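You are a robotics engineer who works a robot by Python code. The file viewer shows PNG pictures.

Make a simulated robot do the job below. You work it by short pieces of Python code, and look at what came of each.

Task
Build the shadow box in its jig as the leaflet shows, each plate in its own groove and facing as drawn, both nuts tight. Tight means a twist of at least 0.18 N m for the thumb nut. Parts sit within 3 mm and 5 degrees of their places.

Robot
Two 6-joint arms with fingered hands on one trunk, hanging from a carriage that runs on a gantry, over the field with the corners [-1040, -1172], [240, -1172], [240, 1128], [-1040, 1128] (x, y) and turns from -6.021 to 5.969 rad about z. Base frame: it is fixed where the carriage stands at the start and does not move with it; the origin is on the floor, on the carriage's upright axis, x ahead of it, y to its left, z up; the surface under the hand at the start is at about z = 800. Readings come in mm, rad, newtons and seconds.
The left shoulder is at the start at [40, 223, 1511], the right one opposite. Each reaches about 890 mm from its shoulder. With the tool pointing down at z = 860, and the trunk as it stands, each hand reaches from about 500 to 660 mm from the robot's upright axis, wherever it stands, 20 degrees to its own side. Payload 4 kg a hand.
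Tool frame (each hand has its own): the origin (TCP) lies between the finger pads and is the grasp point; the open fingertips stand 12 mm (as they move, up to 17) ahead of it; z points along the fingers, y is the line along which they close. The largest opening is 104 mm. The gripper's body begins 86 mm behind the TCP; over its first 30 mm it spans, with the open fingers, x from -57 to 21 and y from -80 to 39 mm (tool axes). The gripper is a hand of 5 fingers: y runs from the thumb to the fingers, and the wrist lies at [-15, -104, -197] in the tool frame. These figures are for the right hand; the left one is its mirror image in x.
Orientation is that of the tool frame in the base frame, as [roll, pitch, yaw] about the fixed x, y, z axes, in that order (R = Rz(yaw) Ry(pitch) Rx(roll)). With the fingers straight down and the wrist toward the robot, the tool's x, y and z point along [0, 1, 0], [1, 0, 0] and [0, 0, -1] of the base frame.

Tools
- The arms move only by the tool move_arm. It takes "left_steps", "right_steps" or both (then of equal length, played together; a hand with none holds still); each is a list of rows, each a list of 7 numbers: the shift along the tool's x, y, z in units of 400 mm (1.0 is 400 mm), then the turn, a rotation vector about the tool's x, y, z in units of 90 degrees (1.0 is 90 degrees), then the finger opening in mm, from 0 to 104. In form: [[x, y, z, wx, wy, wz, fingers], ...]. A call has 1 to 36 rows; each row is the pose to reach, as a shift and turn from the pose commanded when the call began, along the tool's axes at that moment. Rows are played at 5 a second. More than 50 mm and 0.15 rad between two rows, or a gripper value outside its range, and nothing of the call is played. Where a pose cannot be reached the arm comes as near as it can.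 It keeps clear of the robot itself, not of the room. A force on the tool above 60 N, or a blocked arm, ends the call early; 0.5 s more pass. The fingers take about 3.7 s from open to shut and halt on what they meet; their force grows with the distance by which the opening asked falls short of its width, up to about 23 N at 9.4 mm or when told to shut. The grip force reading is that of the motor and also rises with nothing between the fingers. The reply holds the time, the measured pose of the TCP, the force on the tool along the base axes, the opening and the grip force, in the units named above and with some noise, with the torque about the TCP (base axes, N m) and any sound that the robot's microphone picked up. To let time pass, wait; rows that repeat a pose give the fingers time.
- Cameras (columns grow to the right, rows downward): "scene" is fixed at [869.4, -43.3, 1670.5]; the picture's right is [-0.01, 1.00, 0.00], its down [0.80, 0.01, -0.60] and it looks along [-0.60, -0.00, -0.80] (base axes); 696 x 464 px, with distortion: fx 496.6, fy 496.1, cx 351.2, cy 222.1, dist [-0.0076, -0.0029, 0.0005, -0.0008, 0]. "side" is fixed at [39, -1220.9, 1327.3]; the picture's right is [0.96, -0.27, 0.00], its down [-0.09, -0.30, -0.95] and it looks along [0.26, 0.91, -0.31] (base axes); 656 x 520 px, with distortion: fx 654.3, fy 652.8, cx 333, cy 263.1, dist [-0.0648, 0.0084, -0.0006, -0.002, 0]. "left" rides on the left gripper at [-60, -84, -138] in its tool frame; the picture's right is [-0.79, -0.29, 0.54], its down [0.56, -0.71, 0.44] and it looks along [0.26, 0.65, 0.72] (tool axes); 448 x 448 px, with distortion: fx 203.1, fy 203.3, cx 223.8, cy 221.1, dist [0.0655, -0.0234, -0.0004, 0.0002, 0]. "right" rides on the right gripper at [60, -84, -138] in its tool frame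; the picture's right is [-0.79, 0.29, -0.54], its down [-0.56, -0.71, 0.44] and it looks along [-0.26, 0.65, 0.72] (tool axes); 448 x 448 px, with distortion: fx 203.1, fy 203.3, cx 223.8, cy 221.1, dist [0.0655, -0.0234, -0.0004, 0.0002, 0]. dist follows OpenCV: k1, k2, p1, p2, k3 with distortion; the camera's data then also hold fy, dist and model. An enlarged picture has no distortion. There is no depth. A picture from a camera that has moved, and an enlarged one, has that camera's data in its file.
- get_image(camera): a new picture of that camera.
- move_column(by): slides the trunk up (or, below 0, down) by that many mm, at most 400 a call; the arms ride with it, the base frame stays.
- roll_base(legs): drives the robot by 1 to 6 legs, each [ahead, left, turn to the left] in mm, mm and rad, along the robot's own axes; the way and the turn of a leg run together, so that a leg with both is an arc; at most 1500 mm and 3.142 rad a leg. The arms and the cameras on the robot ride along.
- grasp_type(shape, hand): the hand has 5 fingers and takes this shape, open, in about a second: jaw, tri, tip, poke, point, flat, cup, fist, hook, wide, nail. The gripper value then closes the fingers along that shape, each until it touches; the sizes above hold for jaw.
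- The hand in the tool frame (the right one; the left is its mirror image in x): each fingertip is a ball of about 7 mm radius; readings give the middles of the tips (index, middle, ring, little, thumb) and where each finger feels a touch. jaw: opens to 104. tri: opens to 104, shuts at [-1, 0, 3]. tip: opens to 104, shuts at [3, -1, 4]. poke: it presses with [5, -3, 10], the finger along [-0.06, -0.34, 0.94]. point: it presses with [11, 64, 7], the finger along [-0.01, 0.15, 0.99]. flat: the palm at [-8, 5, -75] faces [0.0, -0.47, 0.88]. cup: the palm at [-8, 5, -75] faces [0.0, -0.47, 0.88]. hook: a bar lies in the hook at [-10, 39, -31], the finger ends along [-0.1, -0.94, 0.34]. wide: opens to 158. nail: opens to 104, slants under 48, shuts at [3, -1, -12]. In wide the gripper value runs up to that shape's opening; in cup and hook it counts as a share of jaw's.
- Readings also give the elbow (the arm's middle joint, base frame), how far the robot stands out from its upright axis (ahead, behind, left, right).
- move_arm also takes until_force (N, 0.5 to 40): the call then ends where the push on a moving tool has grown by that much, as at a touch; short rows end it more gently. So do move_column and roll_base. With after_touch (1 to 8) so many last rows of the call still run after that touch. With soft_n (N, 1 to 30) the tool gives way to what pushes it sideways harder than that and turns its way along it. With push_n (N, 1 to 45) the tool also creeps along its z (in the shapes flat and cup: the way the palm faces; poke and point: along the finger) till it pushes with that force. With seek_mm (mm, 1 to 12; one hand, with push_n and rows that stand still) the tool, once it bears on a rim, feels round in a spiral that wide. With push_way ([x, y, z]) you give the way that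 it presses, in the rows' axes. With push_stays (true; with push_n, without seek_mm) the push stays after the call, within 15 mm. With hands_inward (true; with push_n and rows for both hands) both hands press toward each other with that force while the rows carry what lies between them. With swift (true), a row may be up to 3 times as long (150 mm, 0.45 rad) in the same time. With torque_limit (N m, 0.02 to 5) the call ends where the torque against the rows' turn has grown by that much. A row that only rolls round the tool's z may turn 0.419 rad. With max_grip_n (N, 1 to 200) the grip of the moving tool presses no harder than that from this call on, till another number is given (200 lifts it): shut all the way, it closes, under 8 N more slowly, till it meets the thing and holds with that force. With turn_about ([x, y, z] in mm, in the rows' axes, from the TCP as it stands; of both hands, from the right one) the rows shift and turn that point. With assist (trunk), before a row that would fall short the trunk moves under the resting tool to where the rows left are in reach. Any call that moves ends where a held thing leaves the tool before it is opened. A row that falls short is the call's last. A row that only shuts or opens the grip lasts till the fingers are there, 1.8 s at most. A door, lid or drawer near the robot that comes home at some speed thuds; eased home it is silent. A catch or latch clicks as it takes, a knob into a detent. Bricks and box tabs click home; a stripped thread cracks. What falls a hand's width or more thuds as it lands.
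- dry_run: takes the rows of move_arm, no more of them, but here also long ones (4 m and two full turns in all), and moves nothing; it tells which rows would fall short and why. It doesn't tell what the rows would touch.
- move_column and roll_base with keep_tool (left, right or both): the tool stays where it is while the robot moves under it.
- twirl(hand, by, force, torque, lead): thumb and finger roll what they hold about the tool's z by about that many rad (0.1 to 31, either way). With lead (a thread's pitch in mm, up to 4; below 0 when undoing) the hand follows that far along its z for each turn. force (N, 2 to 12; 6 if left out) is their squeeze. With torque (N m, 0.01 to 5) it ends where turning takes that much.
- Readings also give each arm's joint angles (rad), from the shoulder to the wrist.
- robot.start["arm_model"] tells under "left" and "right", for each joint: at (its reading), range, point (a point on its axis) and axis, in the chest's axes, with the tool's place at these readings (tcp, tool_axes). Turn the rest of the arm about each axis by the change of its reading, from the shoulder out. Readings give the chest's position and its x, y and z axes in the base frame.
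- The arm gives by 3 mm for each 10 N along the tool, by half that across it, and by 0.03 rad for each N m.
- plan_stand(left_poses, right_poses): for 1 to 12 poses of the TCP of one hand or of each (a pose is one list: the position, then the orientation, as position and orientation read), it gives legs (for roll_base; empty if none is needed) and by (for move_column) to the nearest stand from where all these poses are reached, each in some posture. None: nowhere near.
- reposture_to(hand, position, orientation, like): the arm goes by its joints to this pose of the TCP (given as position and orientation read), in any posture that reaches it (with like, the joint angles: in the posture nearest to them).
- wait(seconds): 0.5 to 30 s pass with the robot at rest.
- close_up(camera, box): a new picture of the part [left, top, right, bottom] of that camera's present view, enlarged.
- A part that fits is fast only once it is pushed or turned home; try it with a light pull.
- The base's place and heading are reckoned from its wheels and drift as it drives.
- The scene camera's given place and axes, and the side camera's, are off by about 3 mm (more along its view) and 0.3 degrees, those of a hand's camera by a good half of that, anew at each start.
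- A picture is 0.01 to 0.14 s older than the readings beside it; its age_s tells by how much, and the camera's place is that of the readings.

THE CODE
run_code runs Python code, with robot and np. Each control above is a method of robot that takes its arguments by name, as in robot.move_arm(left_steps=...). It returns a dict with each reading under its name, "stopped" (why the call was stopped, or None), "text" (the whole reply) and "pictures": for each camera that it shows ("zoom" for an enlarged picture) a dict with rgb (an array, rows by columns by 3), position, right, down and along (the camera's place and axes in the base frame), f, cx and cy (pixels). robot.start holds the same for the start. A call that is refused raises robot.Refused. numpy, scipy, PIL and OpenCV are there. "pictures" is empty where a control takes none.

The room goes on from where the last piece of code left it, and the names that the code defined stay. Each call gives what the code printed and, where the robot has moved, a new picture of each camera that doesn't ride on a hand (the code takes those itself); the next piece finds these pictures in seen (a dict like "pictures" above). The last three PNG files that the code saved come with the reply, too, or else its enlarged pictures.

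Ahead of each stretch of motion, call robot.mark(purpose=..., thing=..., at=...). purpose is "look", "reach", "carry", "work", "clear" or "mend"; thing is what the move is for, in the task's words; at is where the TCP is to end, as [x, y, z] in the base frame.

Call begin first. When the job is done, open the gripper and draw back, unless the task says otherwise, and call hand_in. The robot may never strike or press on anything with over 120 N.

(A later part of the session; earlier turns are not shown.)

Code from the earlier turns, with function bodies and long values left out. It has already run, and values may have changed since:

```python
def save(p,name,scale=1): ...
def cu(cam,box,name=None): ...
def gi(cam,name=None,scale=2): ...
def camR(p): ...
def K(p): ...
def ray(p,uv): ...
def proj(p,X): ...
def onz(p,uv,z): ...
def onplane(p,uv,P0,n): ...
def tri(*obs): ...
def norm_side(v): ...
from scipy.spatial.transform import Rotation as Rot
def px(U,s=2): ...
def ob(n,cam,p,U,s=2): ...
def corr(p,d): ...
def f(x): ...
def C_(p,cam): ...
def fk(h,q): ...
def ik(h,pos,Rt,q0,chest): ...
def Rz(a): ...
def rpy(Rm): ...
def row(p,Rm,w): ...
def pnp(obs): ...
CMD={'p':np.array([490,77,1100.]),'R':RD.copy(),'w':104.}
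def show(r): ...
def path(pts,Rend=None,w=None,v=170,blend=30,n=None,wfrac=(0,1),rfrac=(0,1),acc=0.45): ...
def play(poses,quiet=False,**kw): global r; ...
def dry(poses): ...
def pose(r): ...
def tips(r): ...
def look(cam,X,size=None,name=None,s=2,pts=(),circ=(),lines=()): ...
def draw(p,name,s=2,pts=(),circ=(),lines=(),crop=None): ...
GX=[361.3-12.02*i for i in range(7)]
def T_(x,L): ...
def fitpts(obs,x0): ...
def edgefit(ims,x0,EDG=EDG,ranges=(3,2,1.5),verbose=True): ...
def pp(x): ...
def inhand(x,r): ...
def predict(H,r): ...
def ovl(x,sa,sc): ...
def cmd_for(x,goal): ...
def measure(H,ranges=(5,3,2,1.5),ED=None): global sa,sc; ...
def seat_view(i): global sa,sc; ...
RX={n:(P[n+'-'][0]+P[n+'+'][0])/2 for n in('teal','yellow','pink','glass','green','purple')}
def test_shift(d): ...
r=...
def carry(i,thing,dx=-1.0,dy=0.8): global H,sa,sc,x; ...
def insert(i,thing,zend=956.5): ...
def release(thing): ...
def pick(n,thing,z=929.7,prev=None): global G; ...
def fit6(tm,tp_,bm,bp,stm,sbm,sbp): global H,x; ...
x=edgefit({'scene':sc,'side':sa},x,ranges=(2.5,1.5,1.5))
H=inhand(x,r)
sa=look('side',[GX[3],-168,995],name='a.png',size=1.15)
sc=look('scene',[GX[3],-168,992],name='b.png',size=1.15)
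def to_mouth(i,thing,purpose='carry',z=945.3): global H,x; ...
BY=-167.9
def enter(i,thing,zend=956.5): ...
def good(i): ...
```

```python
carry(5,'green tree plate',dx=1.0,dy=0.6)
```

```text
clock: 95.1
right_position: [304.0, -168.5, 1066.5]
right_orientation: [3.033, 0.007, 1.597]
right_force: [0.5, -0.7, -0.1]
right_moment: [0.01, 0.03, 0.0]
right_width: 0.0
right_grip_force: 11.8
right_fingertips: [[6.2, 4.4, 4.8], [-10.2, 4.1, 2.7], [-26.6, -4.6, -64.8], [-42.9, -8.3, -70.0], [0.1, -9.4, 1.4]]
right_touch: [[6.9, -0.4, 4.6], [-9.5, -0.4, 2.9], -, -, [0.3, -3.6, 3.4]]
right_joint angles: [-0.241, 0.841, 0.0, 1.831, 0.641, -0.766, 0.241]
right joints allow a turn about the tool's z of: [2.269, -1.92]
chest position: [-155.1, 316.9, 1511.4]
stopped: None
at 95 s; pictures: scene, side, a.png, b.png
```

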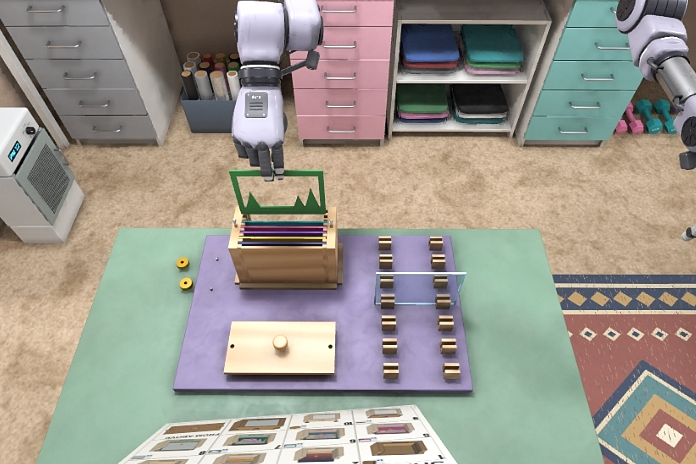

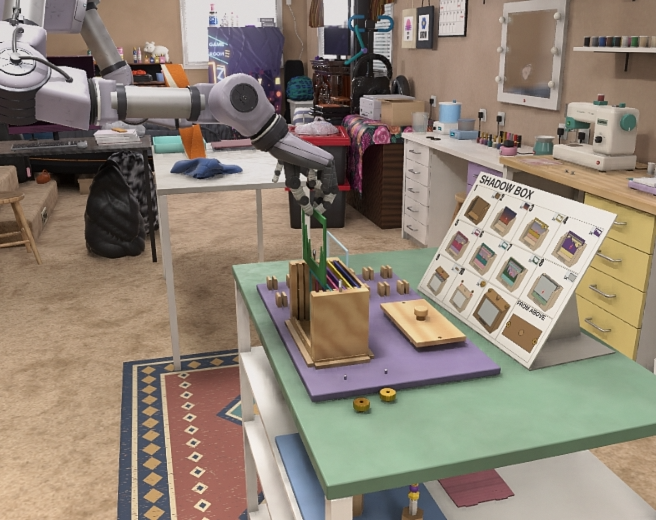

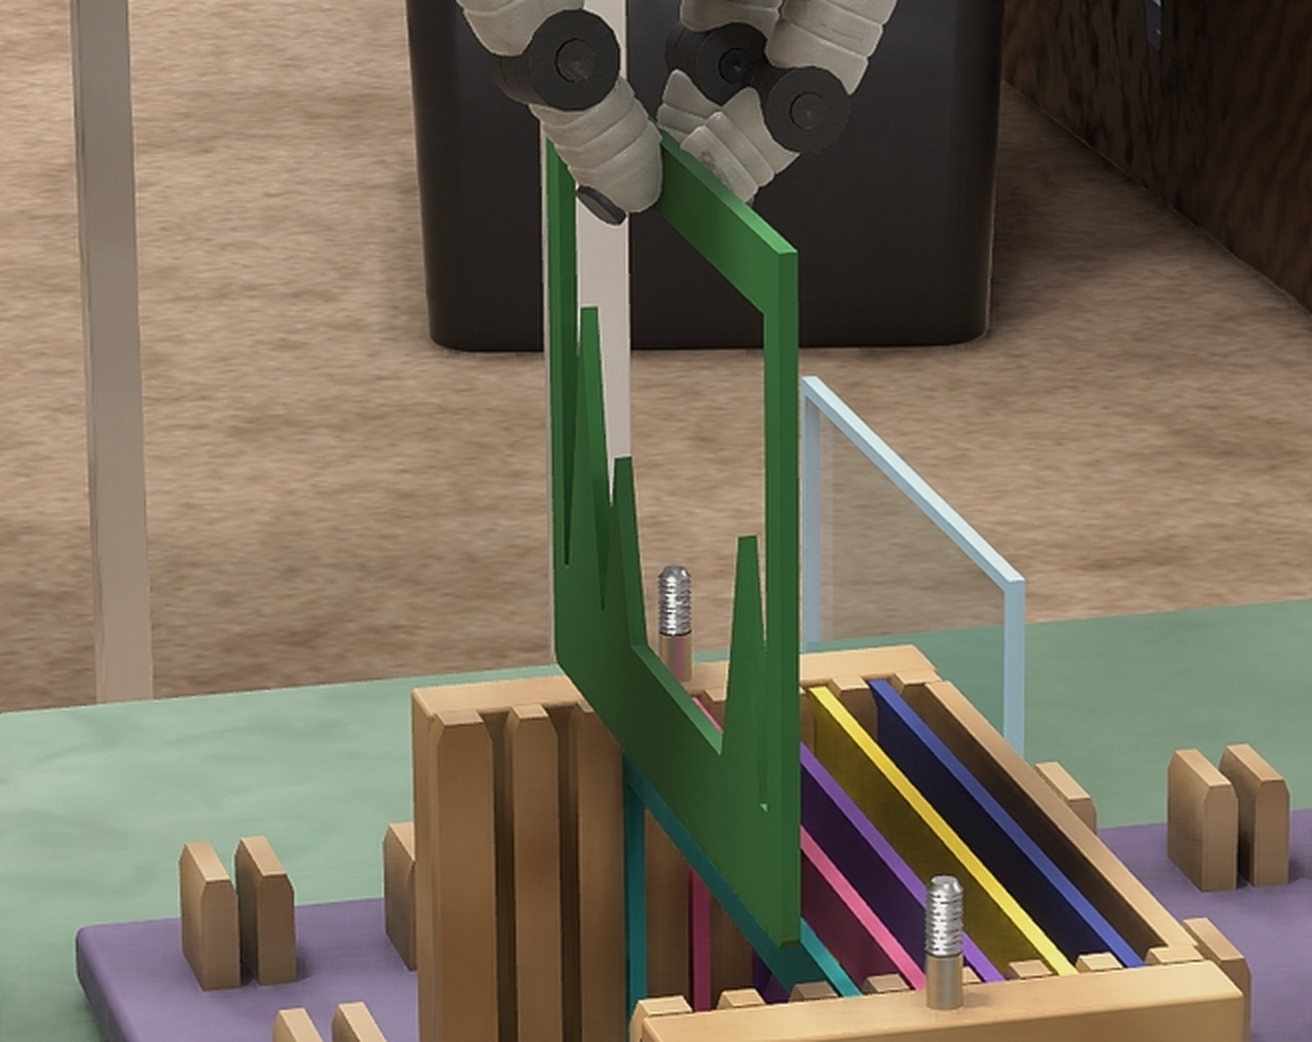

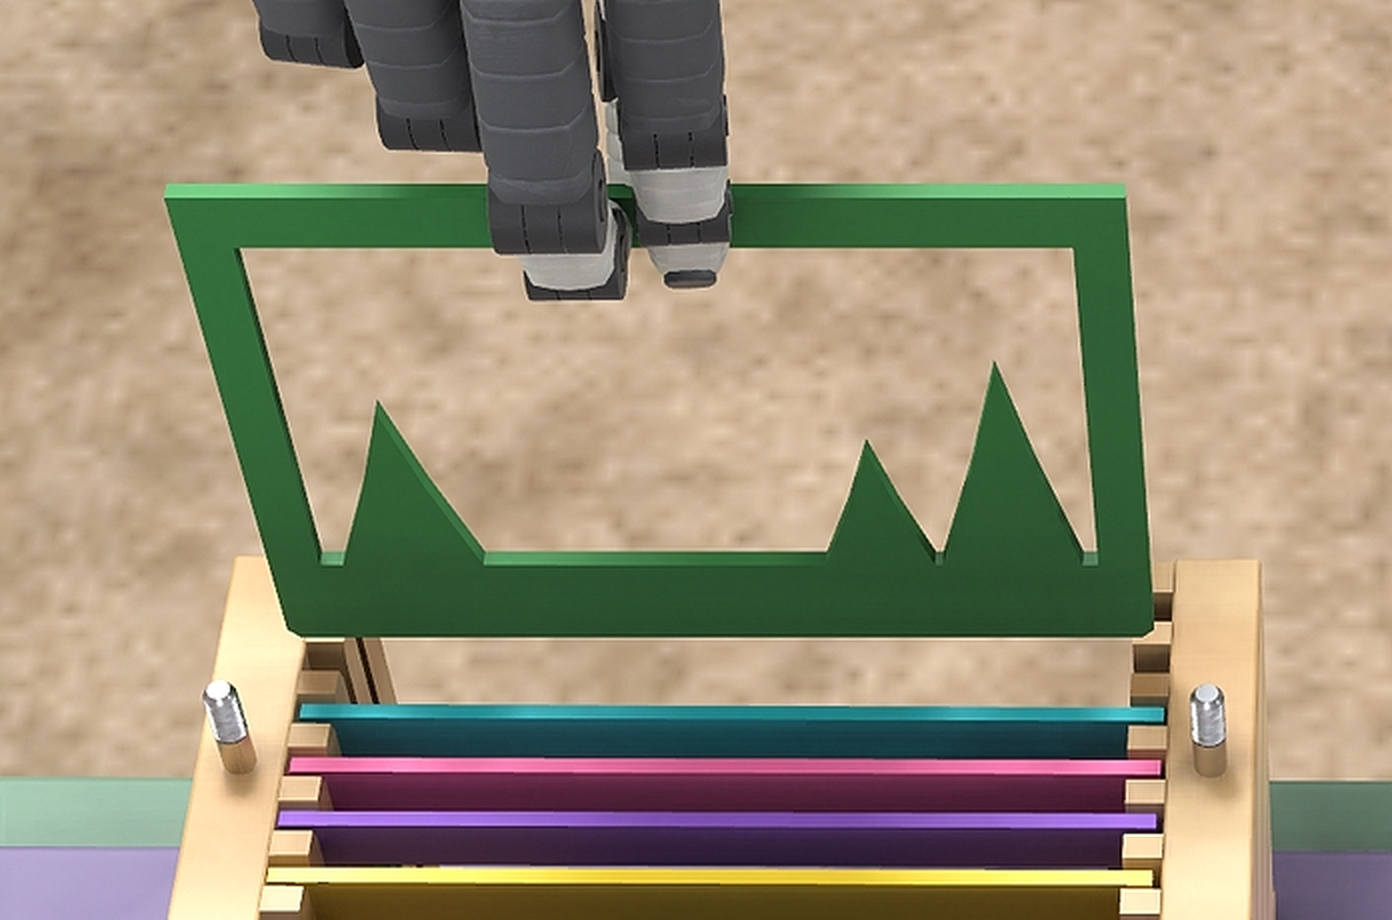

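```python
def to_mouth(i,thing,purpose='carry',z=945.8):
    global x,H,sa,sc
    p1,R1_=cmd_for(x,[GX[i],BY,z])
    robot.mark(purpose=purpose,thing=thing,at=p1.tolist())
    play(path([p1],Rend=R1_,n=3,acc=0.2),quiet=True);print(r['right_position'],CMD['p'],r['right_force'])
    x=np.array([GX[i],BY,z-.3,0,0,0])
    sa=look('side',x[:3]+[0,0,48],size=1.15);sc=look('scene',x[:3]+[0,0,45],size=1.15)
    x=edgefit({'scene':sc,'side':sa},x,ranges=(4,2.5,1.5,1.5));pp(x);ovl(x,sa,sc);H=inhand(x,r)
if fit6((166,183),(1126,183),(299,636),(1143,637),(798,251),(800,939),(556,655)):
    to_mouth(5,'green tree plate')
    if good(5): enter(5,'green tree plate',zend=955)
```

```text
rms px 0.7692324843657434
plate bottom [ 302.09 -169.61  952.  ] deg [-0.09 -0.15  0.24] corners [ 302.42 -247.61  952.12  301.76  -91.61  951.89]
edges [('10/10', 0.77), ('20/20', 0.53), ('50/50', -0.13), ('37/37', 0.01), ('37/37', 0.0), ('36/38', -0.28), ('30/30', -0.01), ('43/48', 0.21), ('12/12', -0.04)] rms 0.35
plate bottom [ 302.25 -169.32  952.27] deg [ 0.08 -0.15  0.19] corners [ 302.51 -247.32  952.16  301.99  -91.32  952.37]
[302.3, -165.8, 1060.3] [ 301.46 -165.72 1059.73] [0.7, 0.2, 0.0]
edges [('10/10', 0.5), ('20/20', 0.24), ('50/50', -0.01), ('37/37', 0.0), ('37/37', 0.0), ('37/38', -0.25), ('30/30', -0.25), ('46/48', 0.26), ('12/12', 0.01)] rms 0.34
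plate bottom [ 301.07 -167.09  946.2 ] deg [ 0.07 -0.11 -0.33] corners [ 300.63 -245.09  946.1   301.52  -89.1   946.3 ]
[303.4, -167.0, 1041.8] [0.8, 0.3, 0.0] [[6.3, -0.4, 3.8], [-8.8, -0.9, 2.8], None, None, [0.1, -4.0, 3.0]]
clock: 99.6
right_position: [302.5, -166.4, 955.5]
right_orientation: [3.031, 0.014, 1.599]
right_force: [-0.4, 0.2, 0.1]
right_moment: [-0.05, 0.0, 0.01]
right_width: 0.0
right_grip_force: 11.5
right_fingertips: [[6.2, 4.4, 4.8], [-10.2, 4.1, 2.7], [-26.6, -4.6, -64.8], [-42.9, -8.3, -70.0], [0.1, -9.4, 1.4]]
right_touch: [[5.6, -0.1, 4.6], [-10.5, -0.6, 3.3], -, -, [-0.1, -3.5, 2.7]]
right_joint angles: [-0.119, 0.576, 0.0, 1.51, 0.635, -0.644, -0.098]
right joints allow a turn about the tool's z of: [3.142, -1.745]
chest position: [-155.1, 316.9, 1511.4]
stopped: None
at 100 s; pictures: scene, side, a.png, b.png
```

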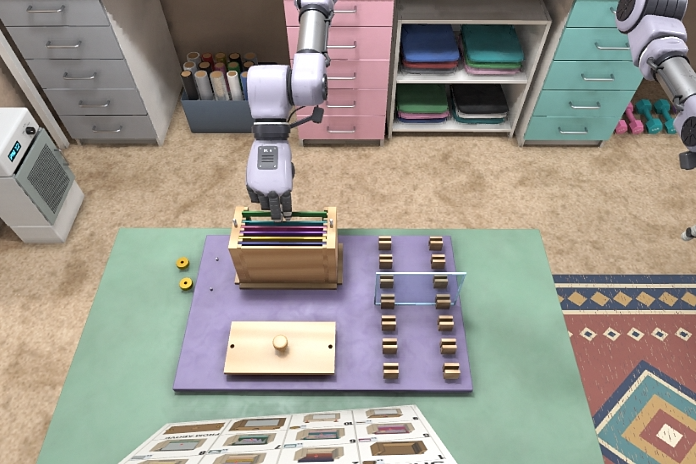

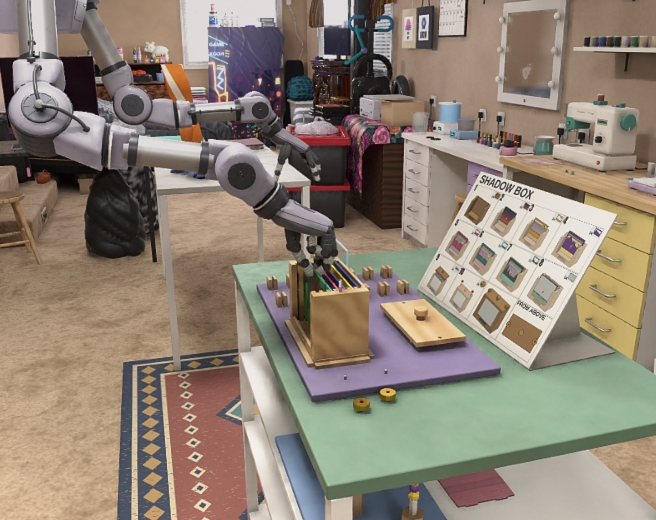

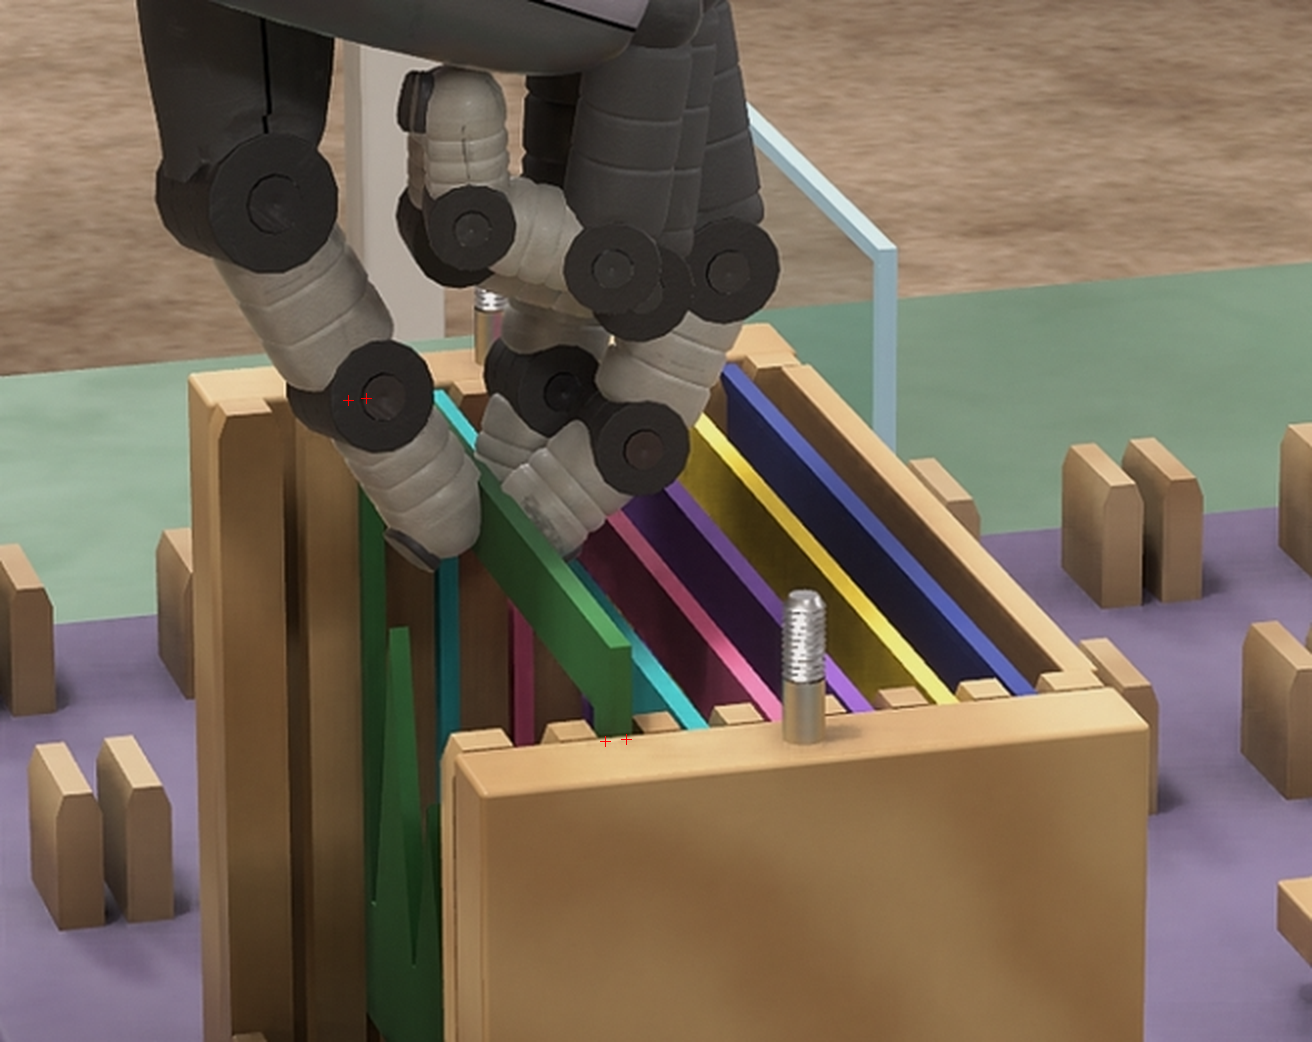

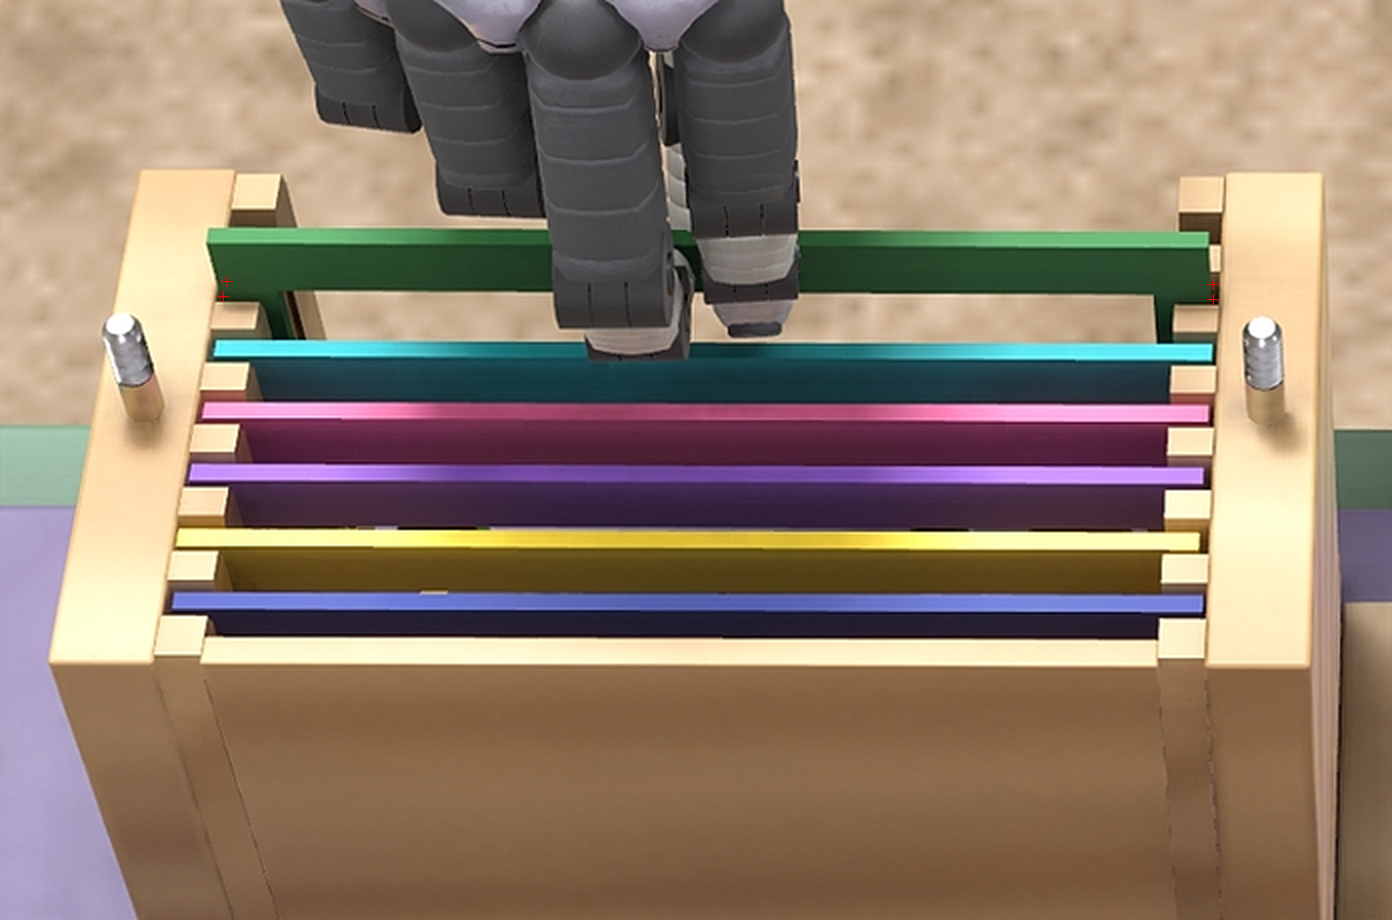

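```python
release('green tree plate')
RX['glass']+=0.7
pick('glass','clear front plate',z=928.8,prev=5)
```

```text
released 13.4 None []
clock: 105.6
right_position: [414.5, 76.9, 929.1]
right_orientation: [3.031, 0.014, 1.599]
right_force: [-0.1, 0.2, -0.1]
right_moment: [0.0, -0.02, -0.01]
right_width: 0.1
right_grip_force: 13.1
right_fingertips: [[5.9, 5.9, 3.2], [-10.0, 5.9, 2.9], [-25.5, -7.8, -57.2], [-42.0, -9.5, -64.1], [-0.6, -8.1, 3.2]]
right_touch: [[5.8, 1.2, 4.6], [-10.1, 0.3, 3.6], -, -, [-0.4, -1.8, 3.3]]
right_joint angles: [0.206, -0.065, 0.0, 1.244, -0.072, -0.696, -0.009]
right joints allow a turn about the tool's z of: [1.92, -1.571]
chest position: [-155.1, 316.9, 1511.4]
stopped: None
at 106 s; pictures: scene, side, a.png, b.png, c.png
```

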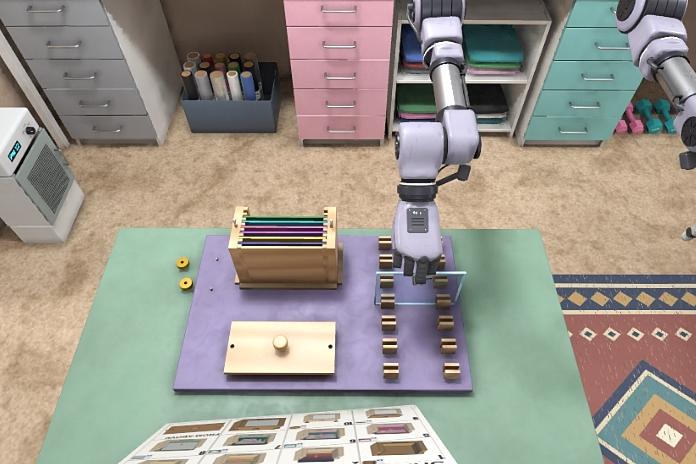

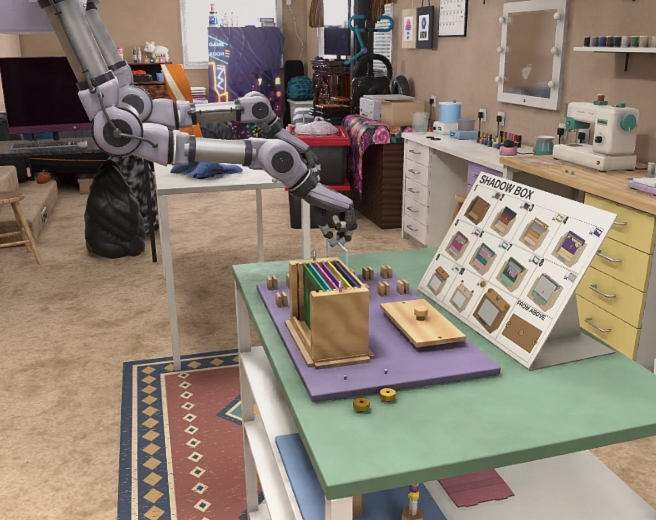

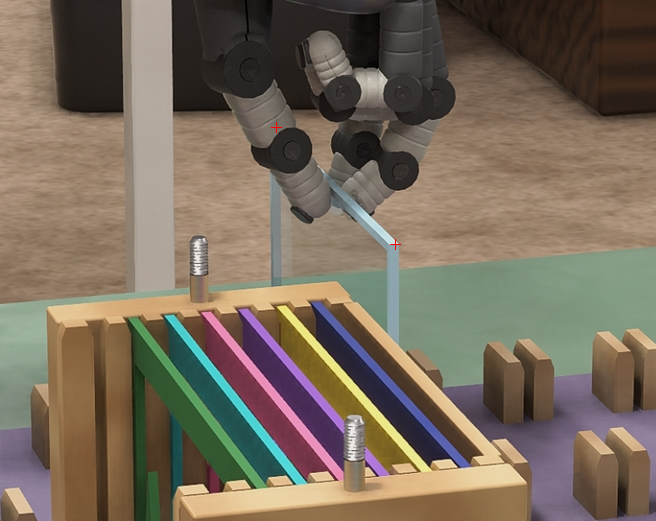

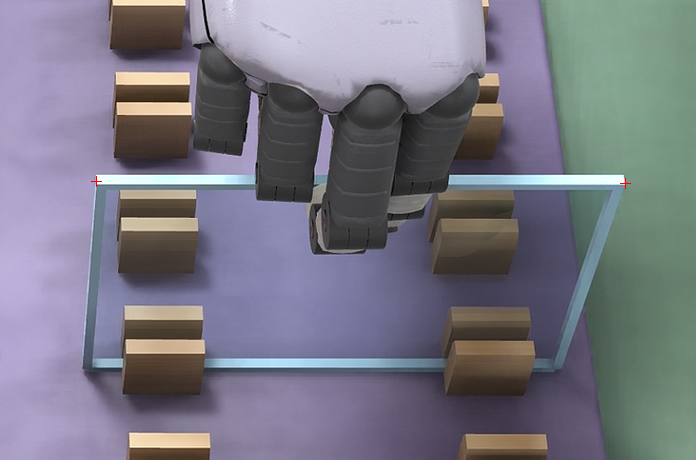

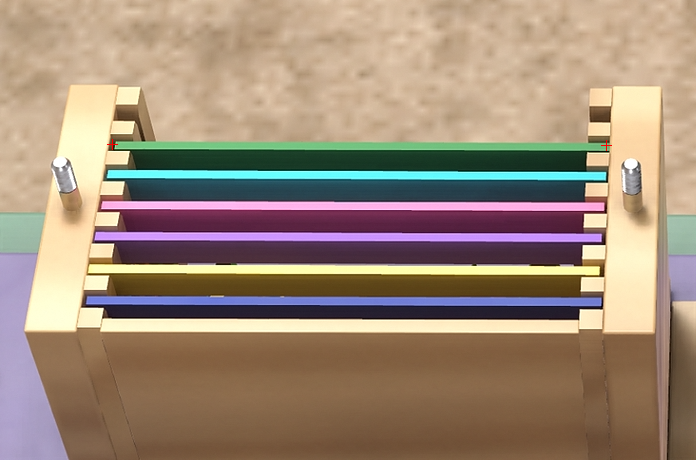

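```python
carry(6,'clear front plate',dx=0.4,dy=1.2)
```

```text
clock: 109.4
right_position: [289.5, -168.7, 1066.0]
right_orientation: [3.031, 0.005, 1.599]
right_force: [0.2, -0.8, -1.0]
right_moment: [0.01, 0.01, 0.04]
right_width: 0.1
right_grip_force: 12.9
right_fingertips: [[5.5, 4.9, 4.2], [-9.3, 5.5, 2.7], [-26.4, -5.4, -65.2], [-43.5, -6.3, -70.8], [-0.6, -8.1, 3.2]]
right_touch: [[6.1, 1.4, 3.9], [-10.0, -0.4, 3.0], -, -, [-1.5, -1.3, 3.3]]
right_joint angles: [-0.311, 0.887, 0.0, 1.862, 0.625, -0.716, 0.304]
right joints allow a turn about the tool's z of: [2.269, -1.92]
chest position: [-155.1, 317.0, 1511.4]
stopped: None
at 109 s; pictures: scene, side, a.png, b.png
```

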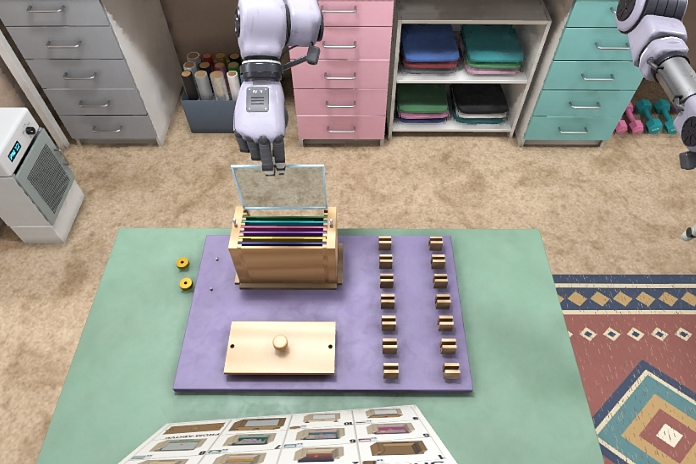

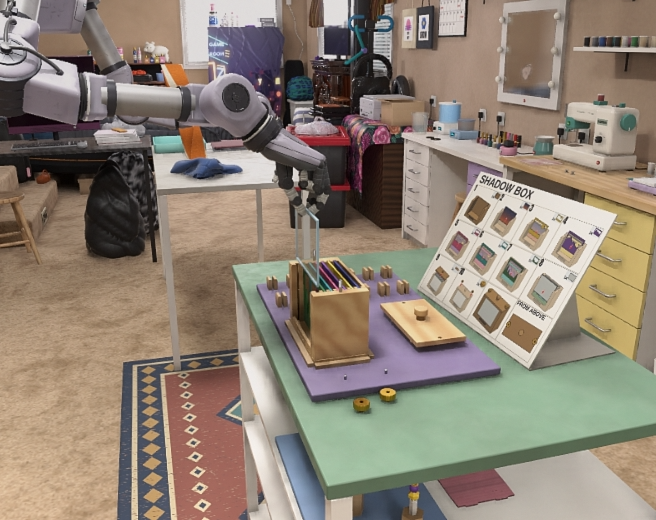

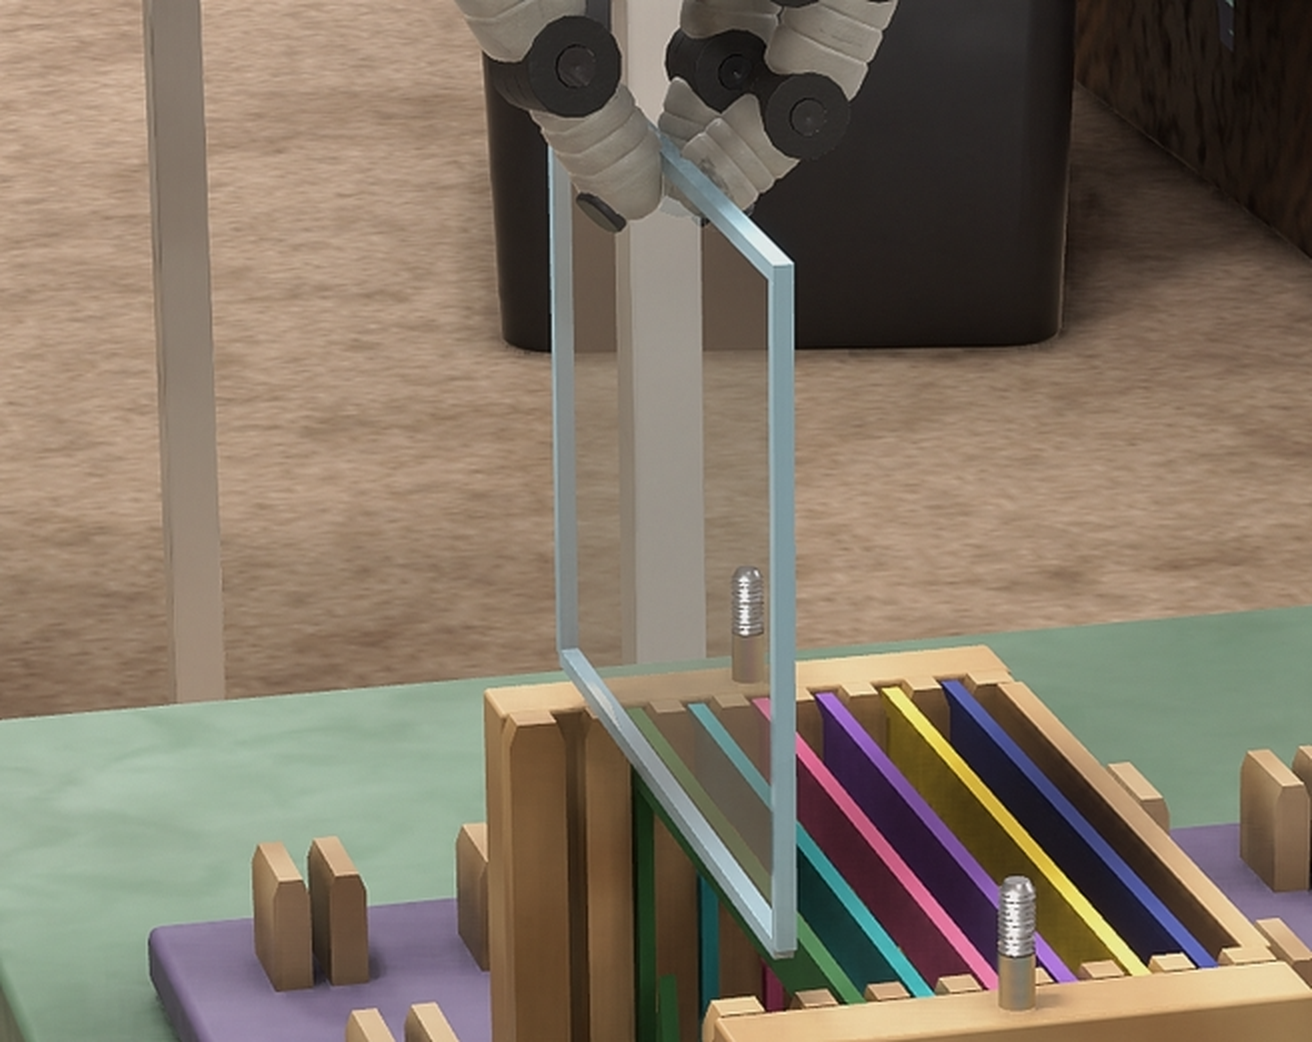

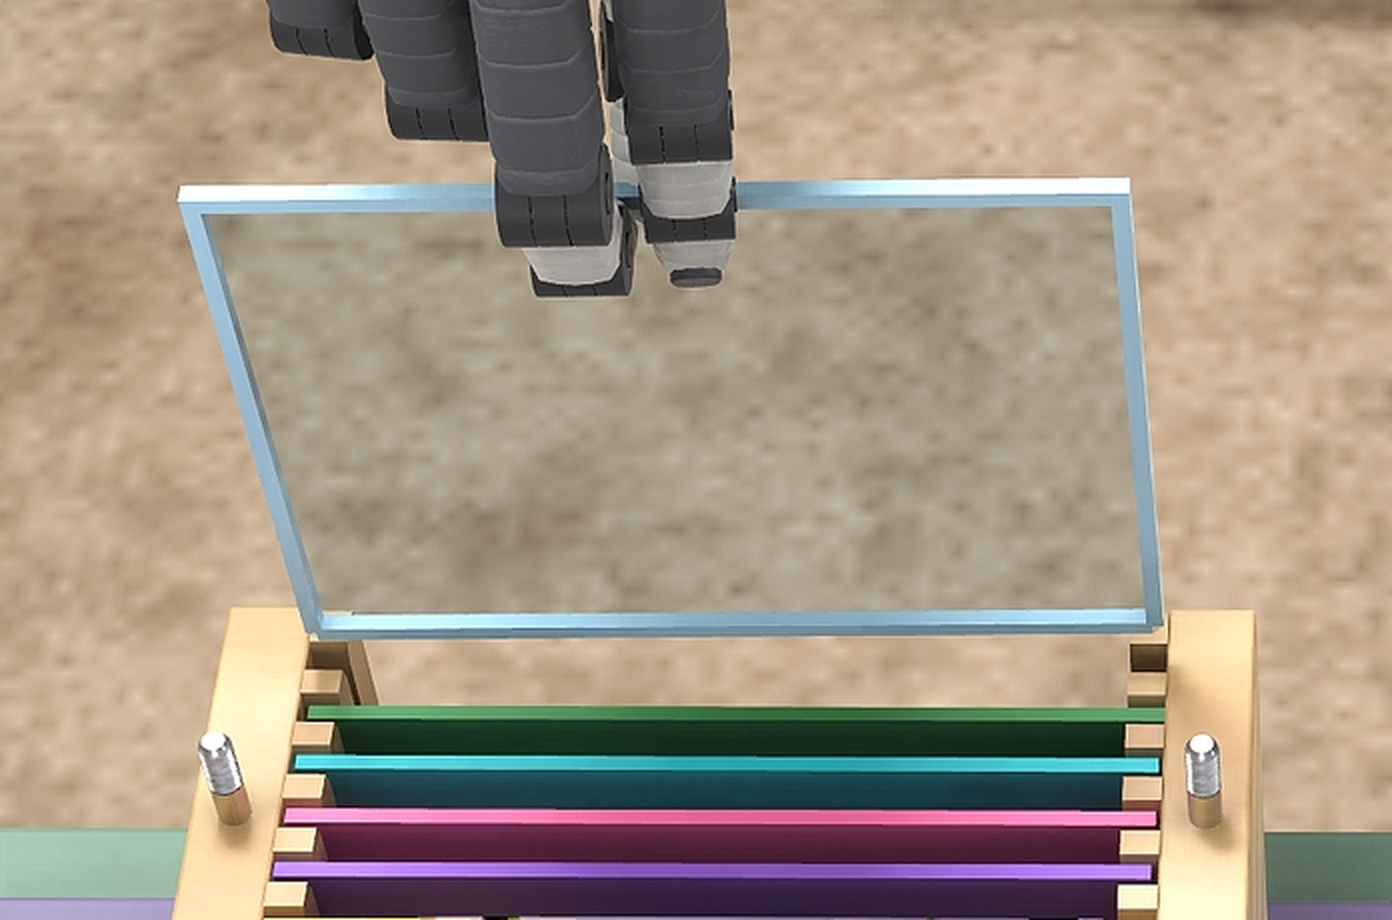

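```python
if fit6((179,186),(1130,178),(319,640),(1152,633),(793,264),(796,950),(557,658)):
    to_mouth(6,'clear front plate')
    if good(6): enter(6,'clear front plate',zend=955)
```

```text
rms px 0.8248073398911879
plate bottom [ 289.69 -167.36  951.32] deg [ 0.49 -0.12  0.44] corners [ 290.3  -245.36  950.65  289.08  -89.37  951.98]
edges [('10/10', 0.87), ('20/20', 0.72), ('50/50', -0.25), ('37/37', -0.25), ('37/37', 0.51), ('38/38', -0.37), ('30/30', -0.15), ('45/48', 0.51), ('12/12', -0.25)] rms 0.51
plate bottom [ 289.83 -167.2   951.82] deg [ 0.62 -0.04  0.36] corners [ 290.32 -245.2   950.98  289.34  -89.21  952.66]
[290.0, -167.1, 1059.6] [ 289.01 -166.16 1059.77] [-0.8, 0.7, -1.0]
edges [('10/10', 1.21), ('20/20', 0.78), ('50/50', -0.2), ('37/37', -0.23), ('37/37', 0.27), ('38/38', -0.5), ('29/30', -0.24), ('48/48', 0.51), ('12/12', -0.24)] rms 0.53
plate bottom [ 289.15 -167.79  945.77] deg [ 0.04  0.02 -0.17] corners [ 288.92 -245.79  945.71  289.39  -89.79  945.83]
[289.6, -167.1, 1041.9] [0.4, 0.4, -0.3] [[6.0, 0.4, 3.8], [-10.0, 0.0, 2.6], None, None, [-0.3, -2.6, 2.6]]
clock: 114.4
right_position: [289.0, -167.2, 956.1]
right_orientation: [3.031, 0.026, 1.589]
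right_force: [-0.3, -0.5, -0.5]
right_moment: [0.02, -0.02, -0.01]
right_width: 0.1
right_grip_force: 11.5
right_fingertips: [[5.5, 4.9, 4.2], [-9.3, 5.5, 2.7], [-26.4, -5.4, -65.2], [-43.5, -6.3, -70.8], [-1.1, -8.5, 3.0]]
right_touch: [[6.1, 0.7, 2.7], [-9.4, -0.3, 3.1], -, -, [-1.5, -1.9, 3.2]]
right_joint angles: [-0.171, 0.588, 0.0, 1.55, 0.597, -0.625, -0.044]
right joints allow a turn about the tool's z of: [3.316, -2.094]
chest position: [-155.1, 316.9, 1511.4]
stopped: None
at 114 s; pictures: scene, side, a.png, b.png
```

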